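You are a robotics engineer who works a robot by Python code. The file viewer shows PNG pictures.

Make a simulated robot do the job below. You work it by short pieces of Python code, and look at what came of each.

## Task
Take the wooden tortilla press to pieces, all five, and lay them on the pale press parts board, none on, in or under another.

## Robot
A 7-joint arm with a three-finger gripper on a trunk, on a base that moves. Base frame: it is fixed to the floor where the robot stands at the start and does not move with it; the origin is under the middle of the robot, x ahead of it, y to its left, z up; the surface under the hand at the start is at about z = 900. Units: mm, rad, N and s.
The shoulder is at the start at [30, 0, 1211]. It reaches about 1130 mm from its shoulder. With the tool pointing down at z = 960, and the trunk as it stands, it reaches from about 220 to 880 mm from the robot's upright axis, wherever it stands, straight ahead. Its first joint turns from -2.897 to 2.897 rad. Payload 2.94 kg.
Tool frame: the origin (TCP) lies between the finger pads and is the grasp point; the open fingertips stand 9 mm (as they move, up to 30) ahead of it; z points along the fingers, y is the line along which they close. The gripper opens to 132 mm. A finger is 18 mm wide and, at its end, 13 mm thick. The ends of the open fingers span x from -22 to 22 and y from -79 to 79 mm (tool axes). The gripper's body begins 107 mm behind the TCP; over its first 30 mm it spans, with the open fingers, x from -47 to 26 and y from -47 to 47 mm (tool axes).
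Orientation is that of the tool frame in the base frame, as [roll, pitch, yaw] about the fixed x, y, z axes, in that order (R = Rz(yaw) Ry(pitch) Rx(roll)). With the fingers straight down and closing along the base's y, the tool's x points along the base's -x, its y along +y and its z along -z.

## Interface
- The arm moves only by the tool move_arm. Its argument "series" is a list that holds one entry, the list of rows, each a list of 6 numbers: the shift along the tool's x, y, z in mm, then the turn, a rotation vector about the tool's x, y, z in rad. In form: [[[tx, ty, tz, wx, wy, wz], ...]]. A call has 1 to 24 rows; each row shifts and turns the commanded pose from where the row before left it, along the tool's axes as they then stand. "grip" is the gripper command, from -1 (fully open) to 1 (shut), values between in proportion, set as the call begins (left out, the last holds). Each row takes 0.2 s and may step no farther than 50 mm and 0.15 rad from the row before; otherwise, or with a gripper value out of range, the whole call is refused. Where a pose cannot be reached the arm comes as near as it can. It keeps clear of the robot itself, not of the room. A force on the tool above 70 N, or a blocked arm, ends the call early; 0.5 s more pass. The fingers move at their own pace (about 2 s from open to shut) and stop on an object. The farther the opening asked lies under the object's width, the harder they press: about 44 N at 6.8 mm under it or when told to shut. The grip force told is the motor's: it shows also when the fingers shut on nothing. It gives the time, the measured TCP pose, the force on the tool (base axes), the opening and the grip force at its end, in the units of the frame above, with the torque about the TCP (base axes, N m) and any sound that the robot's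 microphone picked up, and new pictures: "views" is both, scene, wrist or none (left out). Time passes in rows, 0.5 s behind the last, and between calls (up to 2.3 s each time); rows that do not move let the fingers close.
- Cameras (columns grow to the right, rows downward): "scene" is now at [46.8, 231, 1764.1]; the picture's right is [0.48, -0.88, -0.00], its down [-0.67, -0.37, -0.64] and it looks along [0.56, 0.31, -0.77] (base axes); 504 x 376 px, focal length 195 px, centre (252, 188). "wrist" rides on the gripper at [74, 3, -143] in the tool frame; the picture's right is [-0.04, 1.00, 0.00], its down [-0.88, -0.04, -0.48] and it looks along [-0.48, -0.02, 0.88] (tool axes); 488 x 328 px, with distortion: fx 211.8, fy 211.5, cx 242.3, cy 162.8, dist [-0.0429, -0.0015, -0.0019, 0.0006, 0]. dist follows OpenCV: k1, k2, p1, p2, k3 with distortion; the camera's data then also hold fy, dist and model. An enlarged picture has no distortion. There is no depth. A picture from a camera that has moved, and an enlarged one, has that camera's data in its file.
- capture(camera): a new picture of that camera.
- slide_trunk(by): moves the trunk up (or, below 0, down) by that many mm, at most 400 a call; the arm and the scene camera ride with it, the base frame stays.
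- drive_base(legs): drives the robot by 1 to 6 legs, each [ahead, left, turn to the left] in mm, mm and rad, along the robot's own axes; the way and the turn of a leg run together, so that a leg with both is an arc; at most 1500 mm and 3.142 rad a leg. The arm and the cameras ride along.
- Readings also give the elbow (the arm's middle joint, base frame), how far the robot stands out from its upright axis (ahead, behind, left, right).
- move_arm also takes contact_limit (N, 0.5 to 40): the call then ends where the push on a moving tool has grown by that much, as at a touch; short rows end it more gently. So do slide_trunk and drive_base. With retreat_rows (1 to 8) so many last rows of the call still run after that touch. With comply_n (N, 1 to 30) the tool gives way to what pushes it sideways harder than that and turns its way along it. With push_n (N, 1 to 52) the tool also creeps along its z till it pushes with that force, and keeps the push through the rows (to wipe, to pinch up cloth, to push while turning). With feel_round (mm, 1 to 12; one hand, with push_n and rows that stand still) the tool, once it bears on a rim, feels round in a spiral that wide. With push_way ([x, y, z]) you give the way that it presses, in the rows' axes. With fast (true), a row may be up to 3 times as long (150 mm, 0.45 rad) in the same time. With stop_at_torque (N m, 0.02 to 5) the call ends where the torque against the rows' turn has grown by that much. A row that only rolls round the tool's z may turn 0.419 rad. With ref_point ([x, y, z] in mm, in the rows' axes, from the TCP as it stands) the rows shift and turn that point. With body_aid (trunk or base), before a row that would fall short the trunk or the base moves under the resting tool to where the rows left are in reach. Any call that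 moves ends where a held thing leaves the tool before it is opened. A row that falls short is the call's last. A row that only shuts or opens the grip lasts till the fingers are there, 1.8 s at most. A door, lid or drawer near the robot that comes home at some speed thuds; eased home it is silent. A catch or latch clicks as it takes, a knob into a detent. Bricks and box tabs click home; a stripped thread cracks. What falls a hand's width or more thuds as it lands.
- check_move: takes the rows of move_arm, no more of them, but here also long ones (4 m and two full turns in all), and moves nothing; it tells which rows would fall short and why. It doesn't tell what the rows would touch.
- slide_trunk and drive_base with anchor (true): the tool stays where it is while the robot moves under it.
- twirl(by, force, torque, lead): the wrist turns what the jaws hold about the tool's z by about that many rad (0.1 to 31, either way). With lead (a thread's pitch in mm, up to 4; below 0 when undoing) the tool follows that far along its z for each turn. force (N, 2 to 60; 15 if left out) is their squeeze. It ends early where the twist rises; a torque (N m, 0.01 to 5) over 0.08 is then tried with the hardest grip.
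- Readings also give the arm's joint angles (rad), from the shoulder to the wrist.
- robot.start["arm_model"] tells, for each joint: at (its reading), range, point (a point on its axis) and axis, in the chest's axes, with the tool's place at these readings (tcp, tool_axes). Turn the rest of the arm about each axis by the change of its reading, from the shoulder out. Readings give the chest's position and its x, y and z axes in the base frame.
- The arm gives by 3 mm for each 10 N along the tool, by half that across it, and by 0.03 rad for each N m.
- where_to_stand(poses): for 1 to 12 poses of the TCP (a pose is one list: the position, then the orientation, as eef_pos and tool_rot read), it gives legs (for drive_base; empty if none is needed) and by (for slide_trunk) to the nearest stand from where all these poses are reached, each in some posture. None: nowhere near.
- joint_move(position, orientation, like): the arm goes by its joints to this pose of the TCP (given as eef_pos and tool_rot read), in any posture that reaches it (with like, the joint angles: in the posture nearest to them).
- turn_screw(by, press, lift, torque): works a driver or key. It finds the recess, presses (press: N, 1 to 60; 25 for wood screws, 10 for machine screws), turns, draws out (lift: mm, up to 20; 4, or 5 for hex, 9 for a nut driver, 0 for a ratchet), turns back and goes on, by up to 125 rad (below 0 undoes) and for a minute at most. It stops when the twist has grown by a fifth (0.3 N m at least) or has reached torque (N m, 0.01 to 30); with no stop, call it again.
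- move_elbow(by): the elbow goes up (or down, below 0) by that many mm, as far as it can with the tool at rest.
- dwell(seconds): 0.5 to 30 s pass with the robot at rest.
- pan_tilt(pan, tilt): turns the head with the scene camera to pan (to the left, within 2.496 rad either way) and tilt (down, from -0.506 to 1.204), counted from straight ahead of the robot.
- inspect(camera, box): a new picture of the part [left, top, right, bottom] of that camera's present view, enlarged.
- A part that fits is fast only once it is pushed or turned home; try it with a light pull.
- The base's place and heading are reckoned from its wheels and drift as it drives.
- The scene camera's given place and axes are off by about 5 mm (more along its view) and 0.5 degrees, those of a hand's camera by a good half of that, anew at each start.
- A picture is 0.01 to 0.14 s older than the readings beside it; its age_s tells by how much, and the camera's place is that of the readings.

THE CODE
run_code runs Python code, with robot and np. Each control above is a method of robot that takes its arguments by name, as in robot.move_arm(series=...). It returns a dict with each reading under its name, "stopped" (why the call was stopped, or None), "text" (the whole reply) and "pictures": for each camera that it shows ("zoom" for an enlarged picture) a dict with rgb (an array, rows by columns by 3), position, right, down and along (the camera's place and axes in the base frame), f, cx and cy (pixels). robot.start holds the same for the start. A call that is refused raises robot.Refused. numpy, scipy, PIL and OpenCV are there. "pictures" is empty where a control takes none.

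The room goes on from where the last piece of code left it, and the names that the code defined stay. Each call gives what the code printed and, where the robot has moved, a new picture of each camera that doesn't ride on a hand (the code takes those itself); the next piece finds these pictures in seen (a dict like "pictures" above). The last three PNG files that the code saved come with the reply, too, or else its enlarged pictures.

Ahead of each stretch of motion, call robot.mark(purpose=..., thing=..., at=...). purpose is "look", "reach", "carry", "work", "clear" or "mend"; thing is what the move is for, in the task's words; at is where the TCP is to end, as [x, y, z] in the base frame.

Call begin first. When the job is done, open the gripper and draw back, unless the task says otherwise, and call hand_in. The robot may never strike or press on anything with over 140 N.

Request:
begin()

```text
The code runs in /workdir/runs/start0.
t: 0.0
eef_pos: [582.6, 88.5, 1200.1]
tool_rot: [-3.14, 0.001, -3.14]
wrist_force: [0.6, 1.2, 0.5]
torque: [0.01, 0.03, -0.03]
opening: 131.9
grip_force: 0.0
joint angles: [-0.157, 0.051, 0.48, 1.47, 0.0, 1.138, 0.157]
elbow: [190.4, 25.3, 1605.8]
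trunk travel left (down, up): [-275.0, 265.0]
robot x, y, heading: [-0.1, 3.2, -0.002]
stands out: [634.0, 270.0, 312.0, 270.0]
chest position: [5.3, 2.0, 1211.4]
chest axes: [[1.0, 0.0, -0.0042], [0.0, 1.0, -0.0016], [0.0042, 0.0016, 1.0]]
head pan, tilt: [0.503, 0.873]
at 0 s; pictures: scene
```

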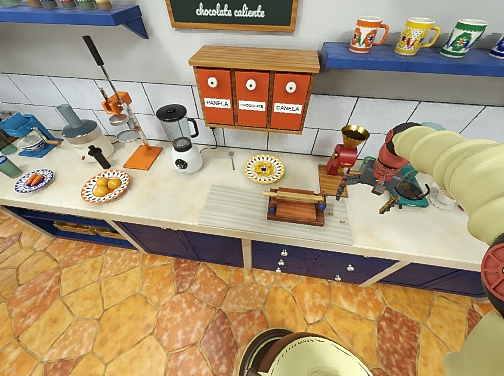

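```python
print(robot.start.keys())
for k,v in robot.start.items():
    if k not in('pictures','text'): print(k,v)
r=robot.inspect(camera='scene',box=[190,160,370,270])
print(r['text'])
z=r['pictures']['zoom']; print({k:v for k,v in z.items() if k!='rgb'}, z['rgb'].shape)
r=robot.inspect(camera='scene',box=[255,175,345,240])
r=robot.capture(camera='wrist')
from PIL import Image
Image.fromarray(r['pictures']['wrist']['rgb']).save('w.png')
Image.fromarray(z['rgb']).save('z.png')
```

```text
dict_keys(['stopped', 'text', 't', 'eef_pos', 'tool_rot', 'wrist_force', 'torque', 'opening', 'grip_force', 'joint angles', 'elbow', 'trunk travel left (down, up)', 'robot x, y, heading', 'stands out', 'chest position', 'chest axes', 'head pan, tilt', 'pictures', 'arm_model'])
stopped None
t 0.0
eef_pos [582.6, 88.5, 1200.1]
tool_rot [-3.14, 0.001, -3.14]
wrist_force [0.6, 1.2, 0.5]
torque [0.01, 0.03, -0.03]
opening 131.9
grip_force 0.0
joint angles [-0.157, 0.051, 0.48, 1.47, 0.0, 1.138, 0.157]
elbow [190.4, 25.3, 1605.8]
trunk travel left (down, up) [-275.0, 265.0]
robot x, y, heading [-0.1, 3.2, -0.002]
stands out [634.0, 270.0, 312.0, 270.0]
chest position [5.3, 2.0, 1211.4]
chest axes [[1.0, 0.0, -0.0042], [0.0, 1.0, -0.0016], [0.0042, 0.0016, 1.0]]
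head pan, tilt [0.503, 0.873]
arm_model {'at': [-0.15691, 0.05114, 0.47997, 1.46939, 0.0, 1.13795, 0.15691], 'range': [[-2.86234, 2.86234], [-1.46608, 2.05949], [-0.45379, 1.65806], [0.03491, 2.56563], [-2.86234, 2.86234], [-2.00713, 2.00713], [-3.00197, 3.00197]], 'point': [[25.7, -1.6, -176.8], [25.0, -1.9, 1.2], [35.3, -0.5, 224.5], [181.8, 22.6, 396.9], [317.6, 44.1, 380.3], [570.2, 84.1, 264.5], [570.7, 84.3, 194.5]], 'axis': [[0.0042, 0.0016, -1.0], [-0.1563, 0.9877, 0.0009], [-0.1563, 0.9877, 0.0009], [-0.1563, 0.9877, 0.0009], [0.8997, 0.1427, -0.4126], [-0.1563, 0.9877, 0.0009], [0.0073, 0.0021, -1.0]], 'slides': [False, False, False, False, False, False, False], 'tcp': [572.1, 84.7, -3.5], 'tool_axes': [[-1.0, 0.0, -0.0073], [0.0, 1.0, 0.0021], [0.0073, 0.0021, -1.0]]}
2.80 times; it has an f, cx and cy of its own
{'position': array([  46.8,  231. , 1764.1]), 'right': array([ 4.822e-01, -8.760e-01, -6.000e-04]), 'down': array([-0.6738, -0.3705, -0.6393]), 'along': array([ 0.5598,  0.3087, -0.7689]), 'f': 545.0, 'cx': 173.6, 'cy': 112.4, 'age_s': 0.042} (376, 504, 3)
at 0 s; pictures: w.png, z.png
```

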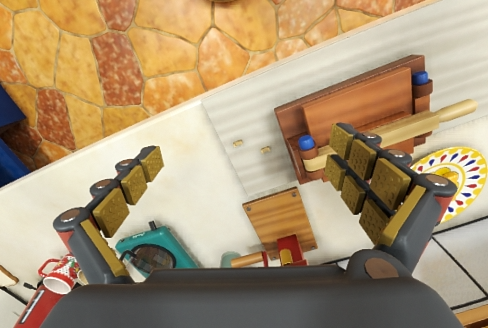

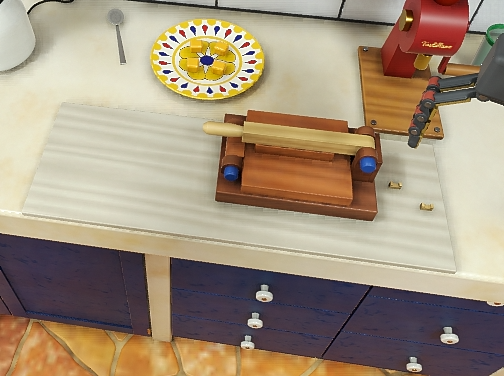

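```python
r=robot.inspect(camera='scene',box=[258,175,342,238])
Image.fromarray(r['pictures']['zoom']['rgb']).resize((1008,752),Image.LANCZOS).save('a.png')
S1=r['pictures']['zoom']
r=robot.inspect(camera='wrist',box=[220,40,488,220])
W1=r['pictures']['zoom']
Image.fromarray(r['pictures']['zoom']['rgb']).resize((976,656),Image.LANCZOS).save('b.png')
r=robot.inspect(camera='wrist',box=[220,110,350,197])
Image.fromarray(r['pictures']['zoom']['rgb']).resize((976,656),Image.LANCZOS).save('c.png')
W2=r['pictures']['zoom']
for p in (S1,W1,W2): print({k:v for k,v in p.items() if k!='rgb'})
```

```text
{'position': array([  46.8,  231. , 1764.1]), 'right': array([ 4.822e-01, -8.760e-01, -6.000e-04]), 'down': array([-0.6738, -0.3705, -0.6393]), 'along': array([ 0.5598,  0.3087, -0.7689]), 'f': 1161.6, 'cx': -34.5, 'cy': 77.6, 'age_s': 0.042}
{'position': array([ 509.7,   92.2, 1345. ]), 'right': array([ 0.043 ,  0.9991, -0.0021]), 'down': array([ 0.8797, -0.0369,  0.474 ]), 'along': array([ 0.4735, -0.0222, -0.8805]), 'f': 352.6, 'cx': 38.6, 'cy': 223.1, 'age_s': 0.046}
{'position': array([ 509.7,   92.2, 1345. ]), 'right': array([ 0.043 ,  0.9991, -0.0021]), 'down': array([ 0.8797, -0.0369,  0.474 ]), 'along': array([ 0.4735, -0.0222, -0.8805]), 'f': 786.2, 'cx': 83.1, 'cy': 198.2, 'age_s': 0.046}
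at 0 s; pictures: a.png, b.png, c.png
```

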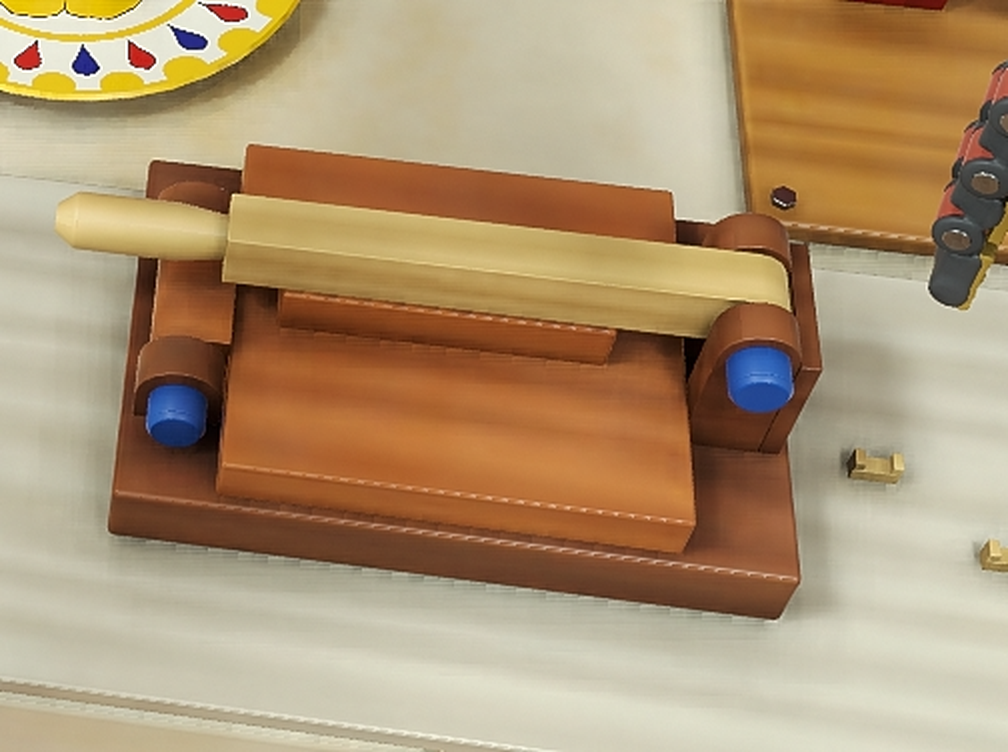

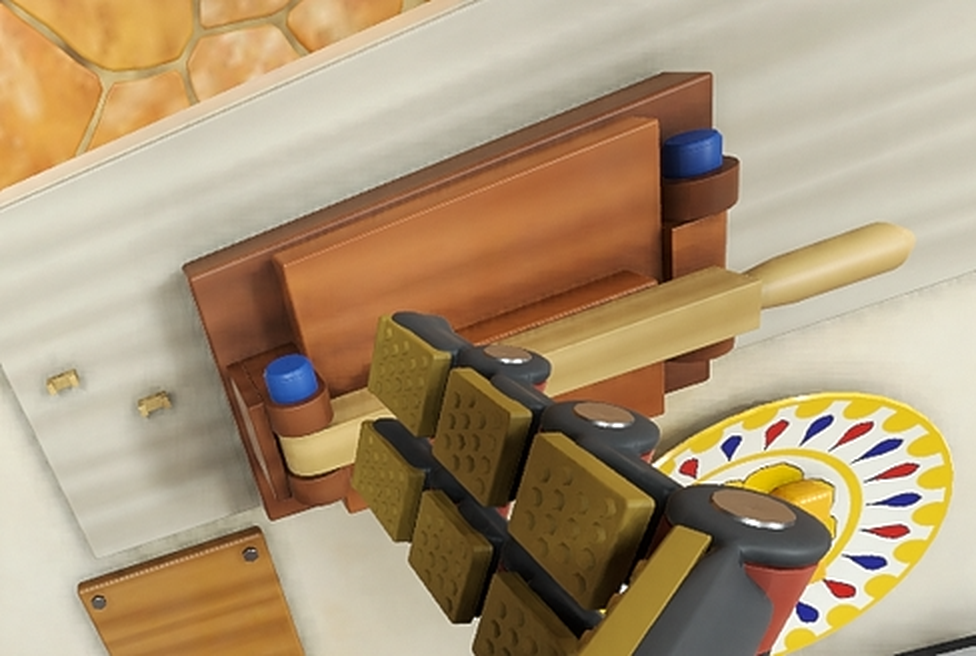

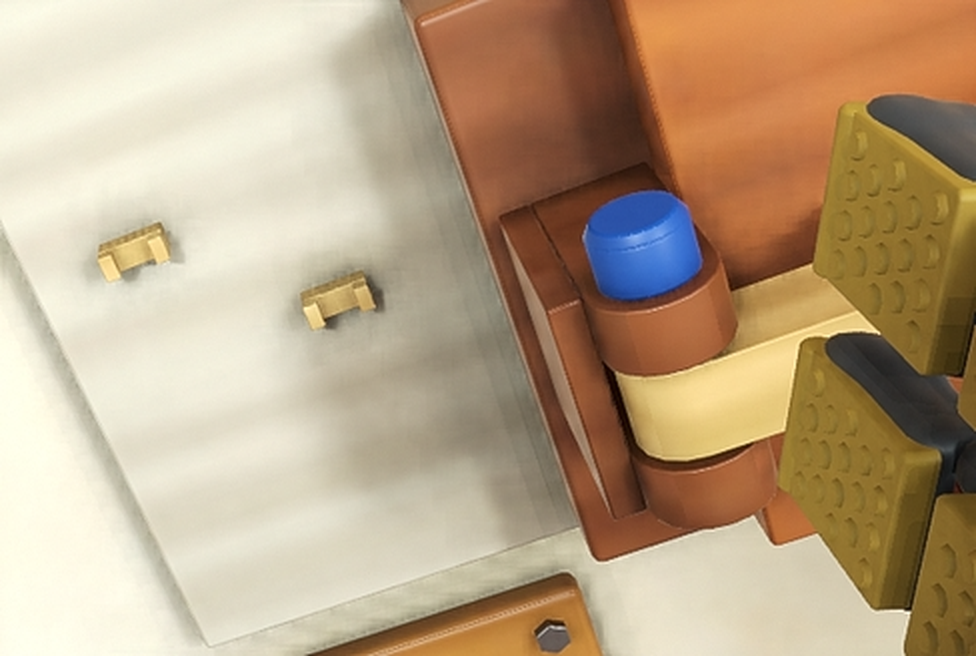

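```python
import numpy as np
np.set_printoptions(precision=1,suppress=True)
def ray(p,u,v,s=1):
    u=(u+0.5)/s-0.5; v=(v+0.5)/s-0.5
    d=np.array(p['along'])+np.array(p['right'])*(u-p['cx'])/p['f']+np.array(p['down'])*(v-p['cy'])/p['f']
    return np.array(p['position'],float),d/np.linalg.norm(d)
def tri(*rs):
    A=np.zeros((3,3));b=np.zeros(3)
    for o,d in rs:
        M=np.eye(3)-np.outer(d,d);A+=M;b+=M@o
    x=np.linalg.solve(A,b)
    return x,[round(float(np.linalg.norm(np.cross(x-o,d))),1) for o,d in rs]
def onz(r,z):
    o,d=r;return o+d*(z-o[2])/d[2]
def proj(p,X,s=1):
    d=np.array(X)-p['position'];w=d@p['along']
    return np.array([(p['f']*(d@p['right'])/w+p['cx']+.5)*s-.5,(p['f']*(d@p['down'])/w+p['cy']+.5)*s-.5])
pairs={'base front right top':((799,579),(185,268)),
'base front left top':((110,492),(711,73)),
'plate FR top':((695,522),(285,265)),
'plate FL top':((219,462),(657,119)),
'lever tip':((57,220),(914,241)),
'pin R face':((760,392),(289,369)),
'pin L face':((175,427),(692,141)),
'lever sq top front':((226,240),(722,265)),
'lever sq top back':((232,195),(759,280)),
'rest1':((875,465),(155,403)),
}
for k,(a,b) in pairs.items(): print(k,*tri(ray(S1,*a,2),ray(W1,*b,2)))
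r=robot.inspect(camera='scene',box=[190,175,290,250]);S2=r['pictures']['zoom']
Image.fromarray(S2['rgb']).resize((1008,752),Image.LANCZOS).save('a.png')
r=robot.inspect(camera='scene',box=[280,185,364,248]);S3=r['pictures']['zoom']
Image.fromarray(S3['rgb']).resize((1008,752),Image.LANCZOS).save('b.png')
r=robot.inspect(camera='wrist',box=[370,45,488,124]);W3=r['pictures']['zoom']
Image.fromarray(W3['rgb']).resize((976,656),Image.LANCZOS).save('c.png')
```

```text
base front right top [612.8 149.7 949.4] [2.8, 2.8]
base front left top [525.6 411.4 939.5] [0.9, 0.9]
plate FR top [606.6 197.  969.1] [0.5, 0.5]
plate FL top [544.  373.  965.1] [0.3, 0.3]
lever tip [ 594.8  473.9 1009.6] [3.4, 3.4]
pin R face [ 650.7  193.9 1005.5] [0.8, 0.8]
pin L face [554.9 397.3 959.6] [1.1, 1.1]
lever sq top front [ 612.   403.9 1004.2] [6.3, 6.3]
lever sq top back [ 614.8  405.  1026.9] [8.2, 8.2]
rest1 [711.5 134.8 911.5] [0.1, 0.1]
at 0 s; pictures: a.png, b.png, c.png
```

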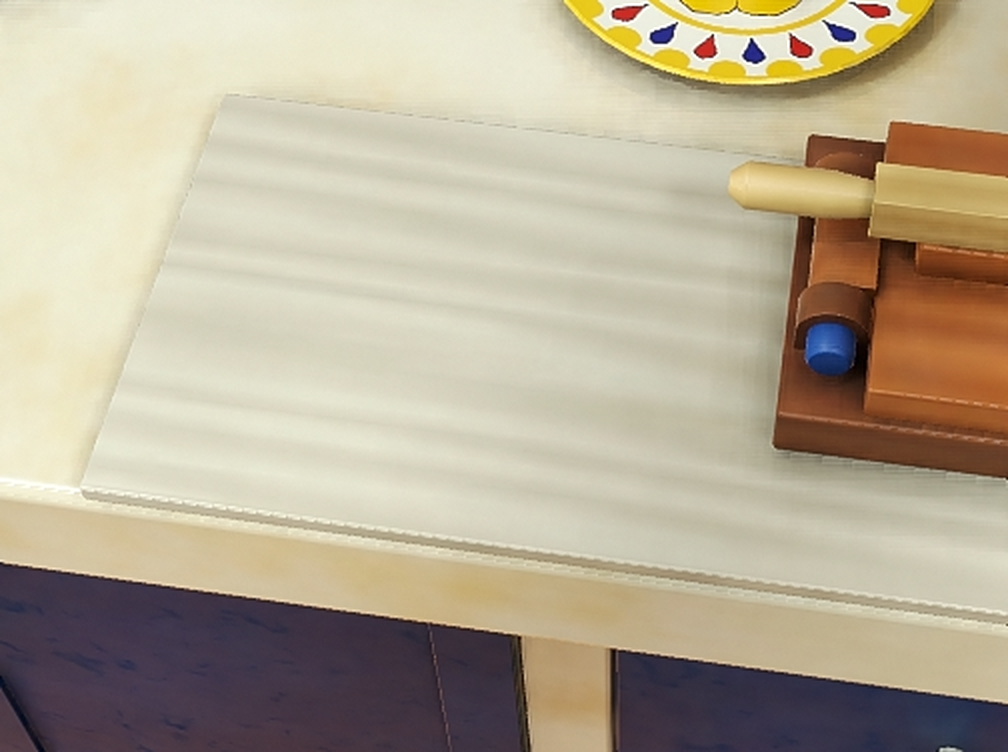

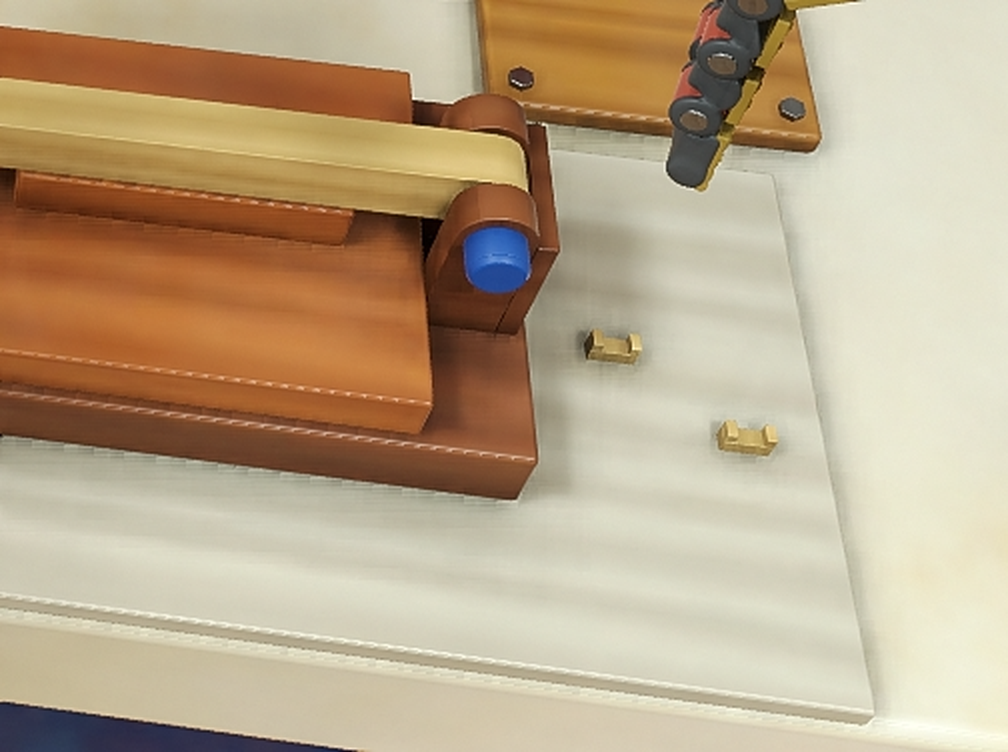

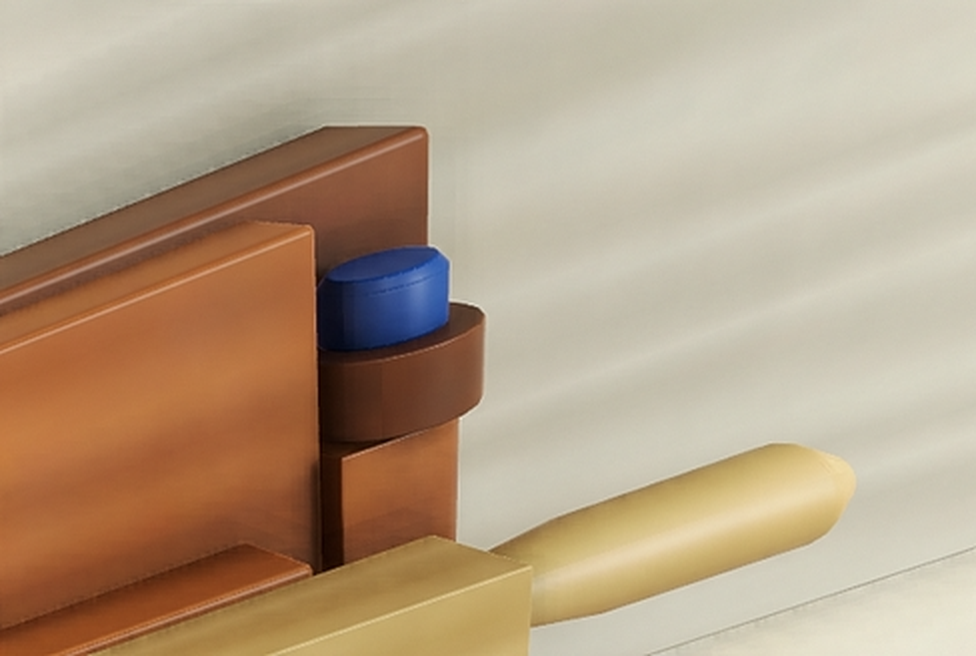

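```python
print('board BR',*tri(ray(S3,775,174,2),ray(W2,208,646,2)))
print('rest1',*tri(ray(S3,613,345,2),ray(W2,338,303,2)))
print('rest2',*tri(ray(S3,747,437,2),ray(W2,135,254,2)))
print('base FL top',*tri(ray(S1,110,492,2),ray(W3,427,129,2)))
print('base FL bot',*tri(ray(S1,109,532,2),ray(W3,326,126,2)))
print('base FR top',*tri(ray(S1,799,579,2),ray(W2,420,22,2)))
print('base BR top',*tri(ray(S1,808,243,2),ray(W2,597,561,2)))
print('plate FL top',*tri(ray(S1,219,462,2),ray(W3,312,229,2)))
print('plate FL bot',*tri(ray(S1,217,493,2),ray(W3,250,221,2)))
print('plate BR top',*tri(ray(S1,672,191,2),ray(W2,778,544,2)))
print('lever top front',*tri(ray(S1,226,240,2),ray(W3,531,567,2)))
print('lever bot front',*tri(ray(S1,223,281,2),ray(W3,437,536,2)))
print('lever tip',*tri(ray(S1,57,220,2),ray(W3,850,475,2)))
print('pinL',*tri(ray(S1,175,428,2),ray(W3,380,265,2)))
print('pinR',*tri(ray(S1,760,393,2),ray(W2,635,213,2)))
print('ridge FL top',*tri(ray(S1,281,291,2),ray(W3,311,567,2)))
print('ridge FL bot',*tri(ray(S1,279,326,2),ray(W3,246,544,2)))
print('stop top front right',*tri(ray(S1,821,369,2),ray(W2,551,310,2)))
print('stop bot front right',*tri(ray(S1,781,452,2),ray(W2,500,216,2)))
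for z in(906,910):
  B=[onz(ray(S2,226,95,2),z),onz(ray(S2,82,489,2),z),onz(ray(S3,873,712,2),z),onz(ray(S3,775,174,2),z)]
  print(z,B)
  for i in range(4):
    d=B[(i+1)%4]-B[i];print(np.linalg.norm(d),np.degrees(np.arctan2(d[1],d[0])))
for a,b,z in(((110,492),(799,579),940),((219,462),(695,522),966),((247,145),(672,191),966),((232,195),(760,252),1015)):
    d=onz(ray(S1,*a,2),z)-onz(ray(S1,*b,2),z);print(np.linalg.norm(d),np.degrees(np.arctan2(d[1],d[0])))
```

```text
board BR [849.3  91.3 899.7] [0.2, 0.2]
rest1 [713.4 134.6 909.7] [0.2, 0.2]
rest2 [694.5  73.9 910.5] [0.1, 0.1]
base FL top [525.5 411.4 940. ] [1.1, 1.1]
base FL bot [525.2 409.7 909.3] [0.8, 0.8]
base FR top [619.  151.6 943.2] [0.3, 0.3]
base BR top [756.1 197.3 984. ] [3.8, 3.8]
plate FL top [544.5 373.3 964.9] [0.7, 0.7]
plate FL bot [543.5 371.9 944.9] [1.3, 1.3]
plate BR top [767.7 255.7 966.8] [0.7, 0.7]
lever top front [ 610.1  405.2 1018. ] [1.3, 1.3]
lever bot front [609.  403.6 993.2] [1.8, 1.8]
lever tip [ 593.8  473.4 1009.6] [2.6, 2.6]
pinL [553.9 396.7 959.4] [0.4, 0.4]
pinR [ 648.2  193.2 1007. ] [0.1, 0.1]
ridge FL top [617.3 380.6 989.5] [0.6, 0.6]
ridge FL bot [616.5 378.6 968.3] [1.4, 1.4]
stop top front right [ 672.   175.6 1006.2] [0.3, 0.3]
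stop bot front right [672.  174.6 946.4] [0.3, 0.3]
906 [array([583.7, 791.6, 906. ]), array([339.3, 700.1, 906. ]), array([598.2,   3.6, 906. ]), array([843.6,  92.4, 906. ])]
260.9591608884908 -159.4773758817392
743.0769894177181 -69.6083725113624
261.00502119097 19.889792199389692
745.9596563267471 110.3944333663909
910 [array([581.2, 789. , 910. ]), array([337.9, 698. , 910. ]), array([595.6,   4.7, 910. ]), array([839.9,  93.1, 910. ])]
259.7427098413471 -159.4773758817392
739.6131647379945 -69.6083725113624
259.78835636779803 19.889792199389692
742.4823942065898 110.3944333663909
276.94601660204717 110.41138496999957
187.8321222644429 110.30708080142522
187.03983182970853 110.66029317539699
213.5835921194541 110.8303545959429
at 0 s; pictures: none, as the robot has not moved
```

```python
th=np.radians(20.35)
V=np.array([np.cos(th),np.sin(th),0]);U=np.array([-np.sin(th),np.cos(th),0]);Z=np.array([0,0,1.])
def toP(X): X=np.array(X);return np.array([X@V,X@U,X[2]])
def fromP(p): return p[0]*V+p[1]*U+p[2]*Z
def onv(r,v):
    o,d=r;return o+d*(v-o@V)/(d@V)
def onu(r,u):
    o,d=r;return o+d*(u-o@U)/(d@U)
pts={'rest1':[713.4,134.6,909.7],'rest2':[694.5,73.9,910.5],'base FL top':[525.5,411.4,940],'base FR top':[619,151.6,943.2],'plate FL top':[544.5,373.3,964.9],'plate FR top':[606.6,197,969.1],'plate BR':[767.7,255.7,966.8],'lever top front':[610.1,405.2,1018],'lever bot front':[609,403.6,993.2],'tip':[593.8,473.4,1009.6],'pinL':[553.9,396.7,959.4],'pinR':[648.2,193.2,1007],'ridge':[617.3,380.6,989.5],'stop':[672,175.6,1006.2]}
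for k,x in pts.items():print(k,toP(x))
for b in [onz(ray(S2,226,95,2),907),onz(ray(S2,82,489,2),907),onz(ray(S3,873,712,2),907),onz(ray(S3,775,174,2),907)]:print('board',toP(b))
print('base BL',toP(onz(ray(S1,150,161,2),941)),'BR',toP(onz(ray(S1,808,243,2),941)),toP(onz(ray(W2,597,561,2),943)))
print('plate BL',toP(onz(ray(S1,247,145,2),966)))
print('ridge FR',toP(onz(ray(S1,617,331,2),990)))
print('lever back top',toP(onz(ray(S1,232,195,2),1018)))
r=robot.inspect(camera='scene',box=[263,192,285,217]);S4=r['pictures']['zoom']
Image.fromarray(S4['rgb']).resize((1008,752),Image.LANCZOS).save('a.png')
r=robot.inspect(camera='wrist',box=[395,65,440,105]);W4=r['pictures']['zoom']
Image.fromarray(W4['rgb']).resize((976,656),Image.LANCZOS).save('c.png')
r=robot.inspect(camera='scene',box=[310,190,345,216]);S5=r['pictures']['zoom']
Image.fromarray(S5['rgb']).resize((1008,752),Image.LANCZOS).save('b.png')
print(S4['f'],W4['f'],S5['f'])
```

```text
rest1 [ 715.7 -121.9  909.7]
rest2 [ 676.9 -172.2  910.5]
base FL top [635.8 203.  940. ]
base FR top [633.1 -73.1 943.2]
plate FL top [640.3 160.6 964.9]
plate FR top [637.2 -26.2 969.1]
plate BR [808.7 -27.2 966.8]
lever top front [ 712.9  167.7 1018. ]
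lever bot front [711.3 166.6 993.2]
tip [ 721.4  237.4 1009.6]
pinL [657.3 179.3 959.4]
pinR [ 674.9  -44.3 1007. ]
ridge [711.1 142.2 989.5]
stop [ 691.1  -69.1 1006.2]
board [821.7 538.9 907. ]
board [561.1 538.1 907. ]
board [ 561.6 -204.1  907. ]
board [ 822.3 -206.2  907. ]
base BL [812.6 201.9 941. ] BR [808.4 -93.  941. ] [813.1 -75.7 943. ]
plate BL [807.4 159.6 966. ]
ridge FR [709.9   5.6 990. ]
lever back top [ 735.   166.7 1018. ]
2927.2 1594.3 2802.6
at 0 s; pictures: a.png, c.png, b.png
```

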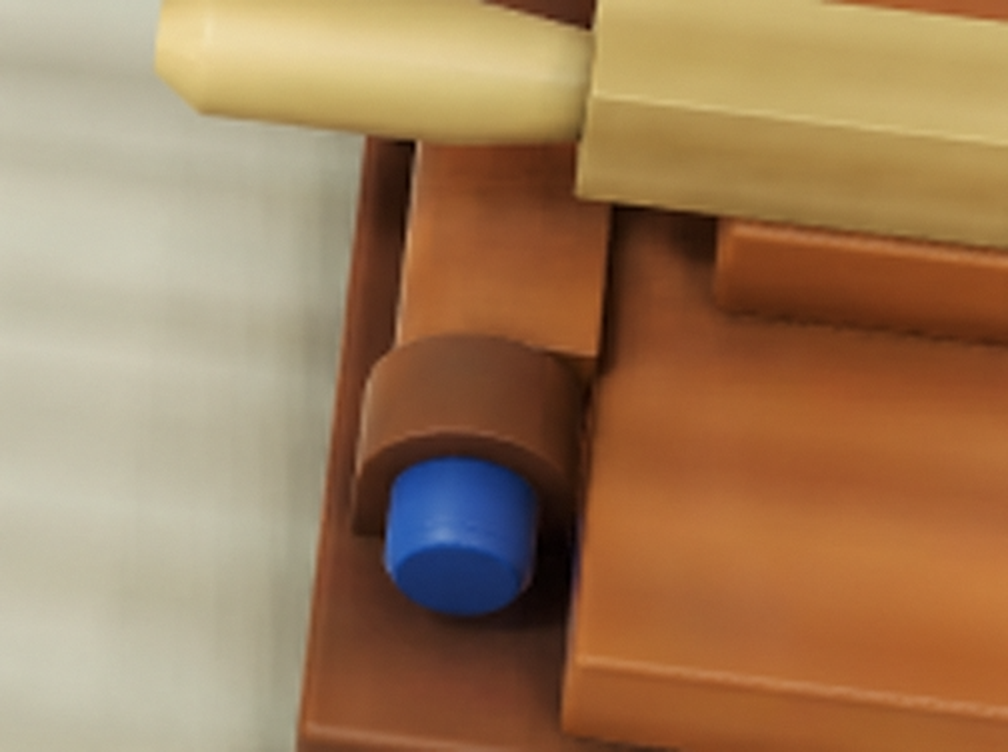

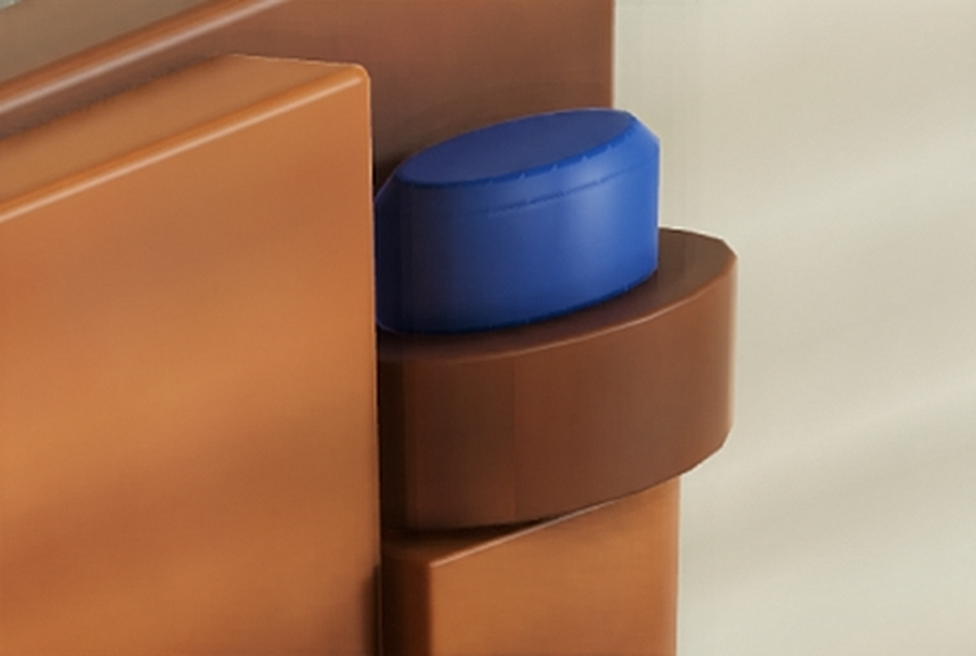

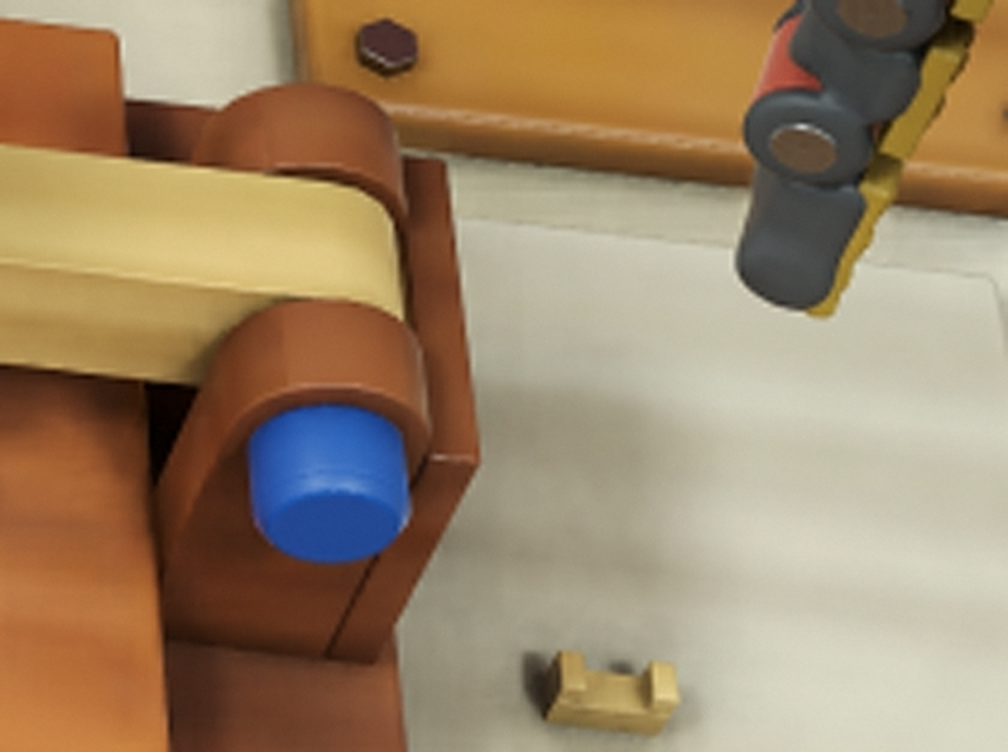

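```python
r=robot.inspect(camera='scene',box=[328,140,440,224]);S6=r['pictures']['zoom']
Image.fromarray(S6['rgb']).resize((1008,752),Image.LANCZOS).save('a.png')
r=robot.inspect(camera='wrist',box=[20,130,230,290]);W5=r['pictures']['zoom']
Image.fromarray(W5['rgb']).resize((976,656),Image.LANCZOS).save('b.png')
r=robot.inspect(camera='wrist',box=[300,110,470,250]);W6=r['pictures']['zoom']
Image.fromarray(W6['rgb']).resize((976,656),Image.LANCZOS).save('c.png')
from scipy.spatial.transform import Rotation as Rot
RP=np.column_stack([V,U,Z])
def Rtool(beta,phi=0,gam=0):
    # beta: degrees below level, pointing along +V; camera on the under/near side
    b=np.radians(beta)
    z=np.array([np.cos(b),0,-np.sin(b)]);y=np.array([0,1.,0]);x=np.cross(y,z)
    R=np.column_stack([x,y,z])@Rot.from_rotvec([0,0,np.radians(gam)]).as_matrix()
    R=Rot.from_rotvec([np.radians(phi),0,0]).as_matrix()@R
    return RP@R
def rpy(R): return Rot.from_matrix(R).as_euler('xyz').tolist()
for p,b in(([655,-44,1017],20),([560,-44,1017],20),([595,-172,935],25),([723,80,1025],90),([790,360,940],90),([665,370,960],90)):
    print(p,b,robot.where_to_stand(poses=[list(fromP(p))+rpy(Rtool(b))])['text'])
```

```text
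[655, -44, 1017] 20 legs: []
by: 0.0
[560, -44, 1017] 20 legs: []
by: 0.0
[595, -172, 935] 25 legs: []
by: 0.0
[723, 80, 1025] 90 legs: [[0.0, 75.0, 0.0]]
by: 0.0
[790, 360, 940] 90 legs: [[75.0, 150.0, 0.0]]
by: 0.0
[665, 370, 960] 90 legs: [[0.0, 75.0, 0.0]]
by: 0.0
at 0 s; pictures: scene, a.png, b.png, c.png
```

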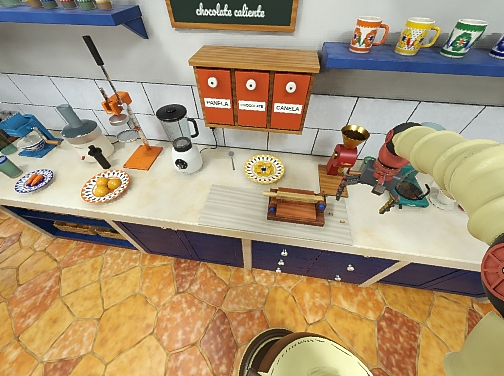

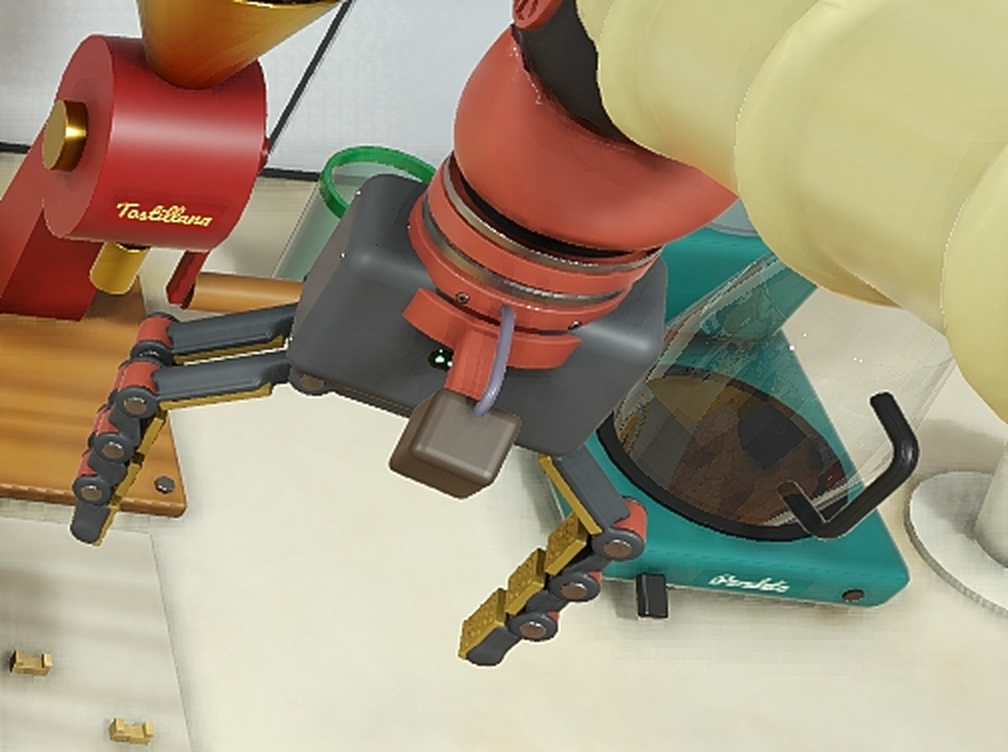

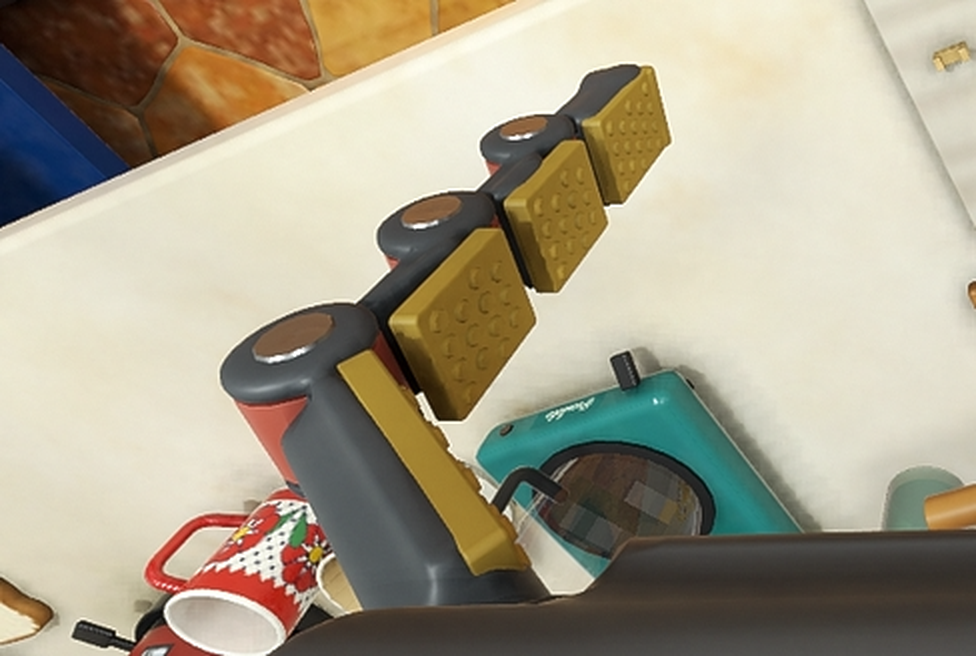

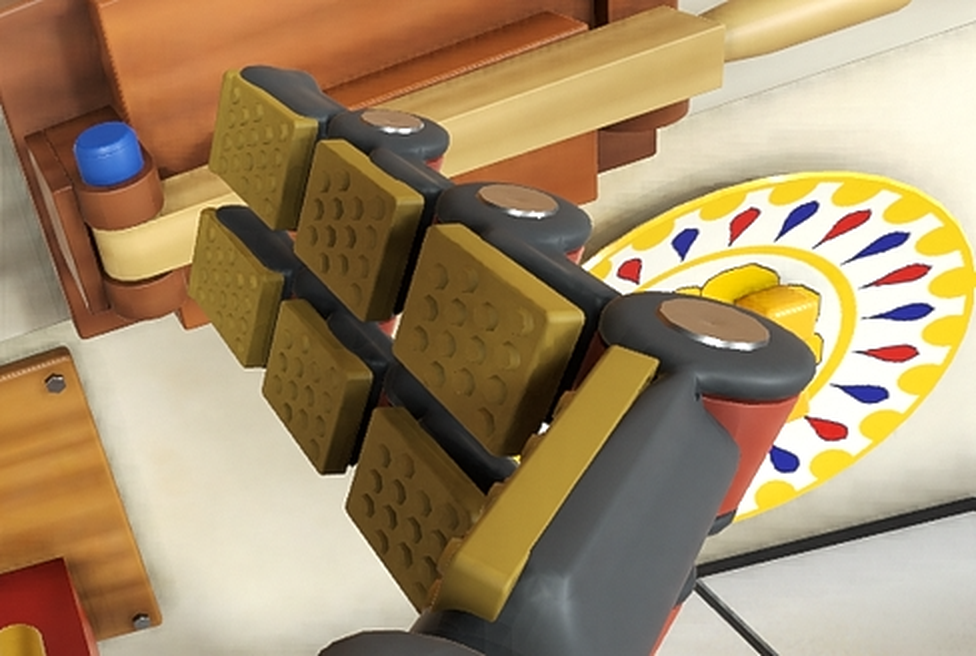

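```python
state=dict(robot.start)
def cur(): return np.array(state['eef_pos'],float),Rot.from_euler('xyz',state['tool_rot']).as_matrix()
def rows_to(p0,R0,wps):
    rows=[]
    for p,R in wps:
        rows.append(list(R0.T@(p-p0))+list(Rot.from_matrix(R0.T@R).as_rotvec()));p0,R0=p,R
    return [[float(x) for x in r] for r in rows]
p0,R0=cur()
for p,b in(([655,-44,1017],20),([723,80,1025],90),([790,360,940],90),([665,370,960],90),([665,180,990],90)):
    r=robot.check_move(series=[rows_to(p0,R0,[(fromP(p),Rtool(b))])])
    print(p,b,r['text'],'\n')
```

```text
[655, -44, 1017] 20 would fall short: row 1 (row 1: joint 3 at its end (1 is at the shoulder); short by 62.0 mm and 0.367 rad; another posture of the arm reaches the last pose; with body_aid the robot looks for a place from which the rows are in reach) 

[723, 80, 1025] 90 every row is in reach 

[790, 360, 940] 90 every row is in reach 

[665, 370, 960] 90 every row is in reach 

[665, 180, 990] 90 every row is in reach
at 0 s; pictures: scene
```

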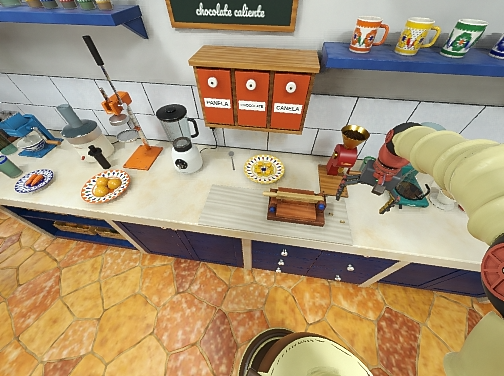

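```python
from scipy.optimize import least_squares
AM=robot.start['arm_model']
q0=np.array(AM['at']);PT=np.array(AM['point']);AX=np.array(AM['axis']);RG=np.array(AM['range'])
AX=AX/np.linalg.norm(AX,axis=1)[:,None]
def fk(q,st=None,full=False):
    st=st or state
    C=np.array(st['chest axes']).T;c=np.array(st['chest position'])
    R=np.eye(3);t=np.zeros(3);js=[]
    for i in range(7):
        js.append(C@(R@PT[i]+t)+c)
        Ri=Rot.from_rotvec(AX[i]*(q[i]-q0[i])).as_matrix()
        t=t+R@(PT[i]-Ri@PT[i]);R=R@Ri
    p=C@(R@np.array(AM['tcp'])+t)+c;Rt=C@R@np.array(AM['tool_axes']).T
    return (p,Rt,js) if full else (p,Rt)
print(fk(q0))
def ik(p,R,qi,w=0.5):
    qi=np.clip(qi,RG[:,0]+.02,RG[:,1]-.02)
    def f(q):
        a,B=fk(q);return np.r_[a-p,200*Rot.from_matrix(R.T@B).as_rotvec(),w*(q-qi)]
    s=least_squares(f,qi,bounds=(RG[:,0]+.01,RG[:,1]-.01));return s.x,np.linalg.norm(f(s.x)[:6])
np.set_printoptions(precision=2,suppress=True)
for p,b in(([620,-44,1030],20),([655,-44,1017],20),([560,-44,1017],20),([595,-172,935],25),([655,-44,1017],30),([723,80,1025],90),([790,360,940],90),([665,180,990],90)):
    q,e=ik(fromP(p),Rtool(b),np.array([-.2,0,.5,2,0,-.5 if b<45 else 1,0]));print(p,b,q,round(e,2),[toP(j).round() for j in fk(q,full=True)[2][3:6:2]])
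print(RG)
```

```text
(array([ 577.4,   86.7, 1205.4]), array([[-1.,  0.,  0.],
       [-0.,  1.,  0.],
       [-0.,  0., -1.]]))
[620, -44, 1030] 20 [-0.26  0.15  0.82  2.03 -0.1  -1.08  0.02] 0.0 [array([ 270.,  -34., 1525.]), array([ 368.,  -44., 1122.])]
[655, -44, 1017] 20 [-0.27  0.24  0.79  1.94 -0.1  -1.05  0.02] 0.0 [array([ 294.,  -34., 1509.]), array([ 403.,  -44., 1109.])]
[560, -44, 1017] 20 [-0.24  0.09  0.92  2.11 -0.12 -1.2   0.  ] 0.0 [array([ 257.,  -38., 1520.]), array([ 308.,  -44., 1109.])]
[595, -172, 935] 25 [ 0.11  0.38  0.83  1.9  -0.47 -1.11  0.02] 0.0 [array([ 304., -148., 1460.]), array([ 352., -172., 1048.])]
[655, -44, 1017] 30 [-0.27  0.21  0.69  1.98 -0.1  -0.78  0.03] 0.0 [array([ 274.,  -31., 1538.]), array([ 423.,  -44., 1151.])]
[723, 80, 1025] 90 [-0.48  0.64  0.29  1.25 -0.    0.97  0.13] 0.0 [array([ 363.,   33., 1493.]), array([ 723.,   80., 1293.])]
[790, 360, 940] 90 [-0.81  1.3  -0.01  0.6  -0.    1.26  0.45] 0.01 [array([ 425.,  183., 1296.]), array([ 790.,  360., 1208.])]
[665, 180, 990] 90 [-0.65  0.58  0.36  1.36 -0.    0.85  0.29] 0.0 [array([ 341.,   83., 1499.]), array([ 665.,  180., 1258.])]
[[-2.86  2.86]
 [-1.47  2.06]
 [-0.45  1.66]
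 [ 0.03  2.57]
 [-2.86  2.86]
 [-2.01  2.01]
 [-3.    3.  ]]
at 0 s; pictures: none, as the robot has not moved
```

```python
Rg=Rtool(15)
tipc=fromP([685.5,-44.3,1012.5]);pg=tipc-29.5*Rg[:,2];ppre=pg-60*Rg[:,2]
q1,e=ik(ppre,Rg,np.array([-.25,.1,.8,2,-.1,-1.1,0]));print(q1,e,toP(ppre))
for s in np.linspace(0,1,11):
    p,R=fk(q0+(q1-q0)*s)
    print(round(s,1),toP(p).round(),'tipL',toP(p+R@[22,79,9]).round(),'tipR',toP(p+R@[9,-79,9]).round(),'cam',toP(p+R@[100,0,-130]).round())
```

```text
[-0.25  0.13  0.9   2.04 -0.11 -1.24  0.01] 0.00036119041044516316 [ 599.05  -44.3  1035.66]
0.0 [ 571. -120. 1205.] tipL [ 578.  -38. 1196.] tipR [ 536. -190. 1196.] cam [ 477.  -85. 1335.]
0.1 [ 600. -122. 1159.] tipL [ 606.  -41. 1148.] tipR [ 568. -195. 1148.] cam [ 489.  -86. 1274.]
0.2 [ 624. -123. 1119.] tipL [ 628.  -41. 1105.] tipR [ 595. -196. 1106.] cam [ 498.  -87. 1218.]
0.3 [ 642. -120. 1085.] tipL [ 645.  -39. 1069.] tipR [ 618. -195. 1071.] cam [ 504.  -86. 1166.]
0.4 [ 655. -115. 1057.] tipL [ 657.  -35. 1040.] tipR [ 635. -191. 1044.] cam [ 506.  -84. 1120.]
0.5 [ 661. -107. 1037.] tipL [ 663.  -27. 1018.] tipR [ 646. -185. 1023.] cam [ 505.  -81. 1079.]
0.6 [ 662.  -97. 1024.] tipL [ 663.  -17. 1003.] tipR [ 651. -175. 1010.] cam [ 500.  -76. 1045.]
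0.7 [ 656.  -85. 1017.] tipL [657.  -6. 995.] tipR [ 650. -164. 1003.] cam [ 492.  -70. 1017.]
0.8 [ 643.  -72. 1017.] tipL [645.   7. 994.] tipR [ 642. -151. 1004.] cam [481. -62. 995.]
0.9 [ 624.  -58. 1023.] tipL [ 626.   21. 1000.] tipR [ 627. -137. 1011.] cam [466. -53. 981.]
1.0 [ 599.  -44. 1036.] tipL [ 602.   35. 1012.] tipR [ 605. -123. 1025.] cam [448. -44. 973.]
at 0 s; pictures: none, as the robot has not moved
```

```python
def upd(r,show=True):
    global state
    state={**state,**{k:v for k,v in r.items() if k!='pictures'}}
    if show:
        print('t',r['t'],'stopped',r['stopped'],'P',toP(r['eef_pos']),'F(P)',toP(r['wrist_force']),'T',r['torque'],'open',r['opening'],'gf',r['grip_force'],'q',r['joint angles'])
        ex={k:v for k,v in r.items() if k not in robot.start}
        if ex: print(ex)
    return r
def shot(cam,box,name):
    p=robot.inspect(camera=cam,box=box)['pictures']['zoom']
    h,w=p['rgb'].shape[:2];Image.fromarray(p['rgb']).resize((2*w,2*h),Image.LANCZOS).save(name);return p
ppre=pg-85*Rg[:,2]+np.array([0,0,5.])
q1,e=ik(ppre,Rg,q1);print(q1,toP(ppre))
for s in np.linspace(.4,1,7):
    p,R=fk(q0+(q1-q0)*s);print(round(s,1),'tipL',toP(p+R@[22,79,9]).round())
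robot.mark(purpose='reach',thing="the lever's pin of the tortilla press",at=[float(x) for x in pg])
r=upd(robot.joint_move(position=[float(x) for x in ppre],orientation=rpy(Rg),like=[float(x) for x in q1]))
print(r['text'])
A0=shot('wrist',[0,0,488,328],'a.png')
u,v=proj(A0,fromP([675,-44.3,1007]));print(u,v,A0['f'])
```

```text
[-0.24  0.07  0.9   2.11 -0.12 -1.25  0.01] [ 574.9   -44.3  1047.13]
0.4 tipL [ 647.  -35. 1042.]
0.5 tipL [ 650.  -28. 1021.]
0.6 tipL [ 648.  -18. 1007.]
0.7 tipL [ 639.   -6. 1000.]
0.8 tipL [ 625.    7. 1001.]
0.9 tipL [ 604.   21. 1009.]
1.0 tipL [ 578.   35. 1024.]
t 4.8 stopped None P [ 576.58  -44.59 1047.8 ] F(P) [ 0.42 -0.58  0.  ] T [0.02, 0.0, 0.02] open 131.9 gf 0.0 q [-0.237, -0.199, 1.213, 1.937, -0.122, -1.121, 0.021]
t: 4.8
eef_pos: [556.1, 158.7, 1047.8]
tool_rot: [-3.125, 1.309, -2.773]
wrist_force: [0.6, -0.4, 0.0]
torque: [0.02, 0.0, 0.02]
opening: 131.9
grip_force: 0.0
joint angles: [-0.237, -0.199, 1.213, 1.937, -0.122, -1.121, 0.021]
elbow: [191.7, 37.7, 1516.9]
trunk travel left (down, up): [-275.0, 265.0]
robot x, y, heading: [-0.1, 3.2, -0.002]
stands out: [592.0, 270.0, 312.0, 270.0]
chest position: [4.0, 1.8, 1213.5]
chest axes: [[1.0, 0.0, -0.0029], [0.0, 1.0, -0.0016], [0.0029, 0.0016, 1.0]]
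head pan, tilt: [0.503, 0.873]
242.6349733803848 111.08615479350922 186.2
at 5 s; pictures: scene, a.png
```

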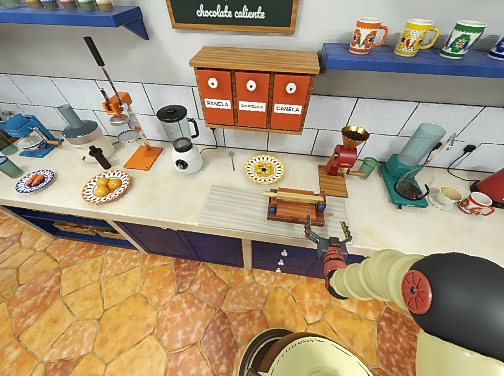

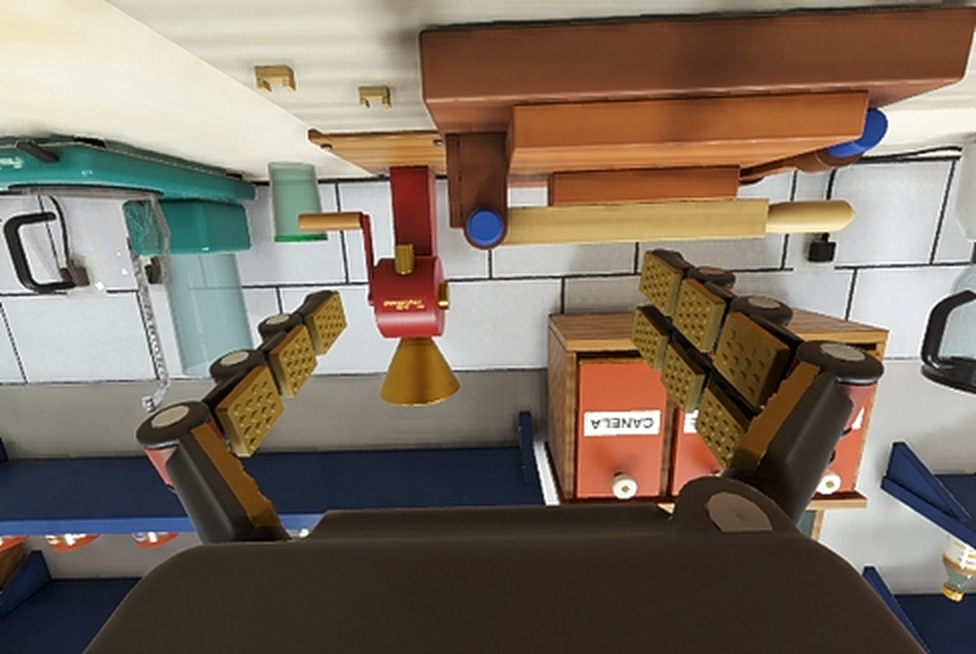

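```python
A1=shot('wrist',[196,40,296,130],'a.png')
A2=shot('wrist',[100,10,200,70],'b.png')
A3=shot('wrist',[370,5,488,120],'c.png')
for p in (A1,A2,A3):print(p['f'],p['cx'],p['cy'],toP(p['position']))
print(proj(A1,fromP([675,-44.3,1007]),2))
```

```text
755.0 230.6 444.6 [ 418.82  -40.9  1013.7 ]
970.3 683.3 744.3 [ 418.82  -40.9  1013.7 ]
525.0 -215.7 435.0 [ 418.82  -40.9  1013.7 ]
[460.36 490.6 ]
at 5 s; pictures: a.png, b.png, c.png
```

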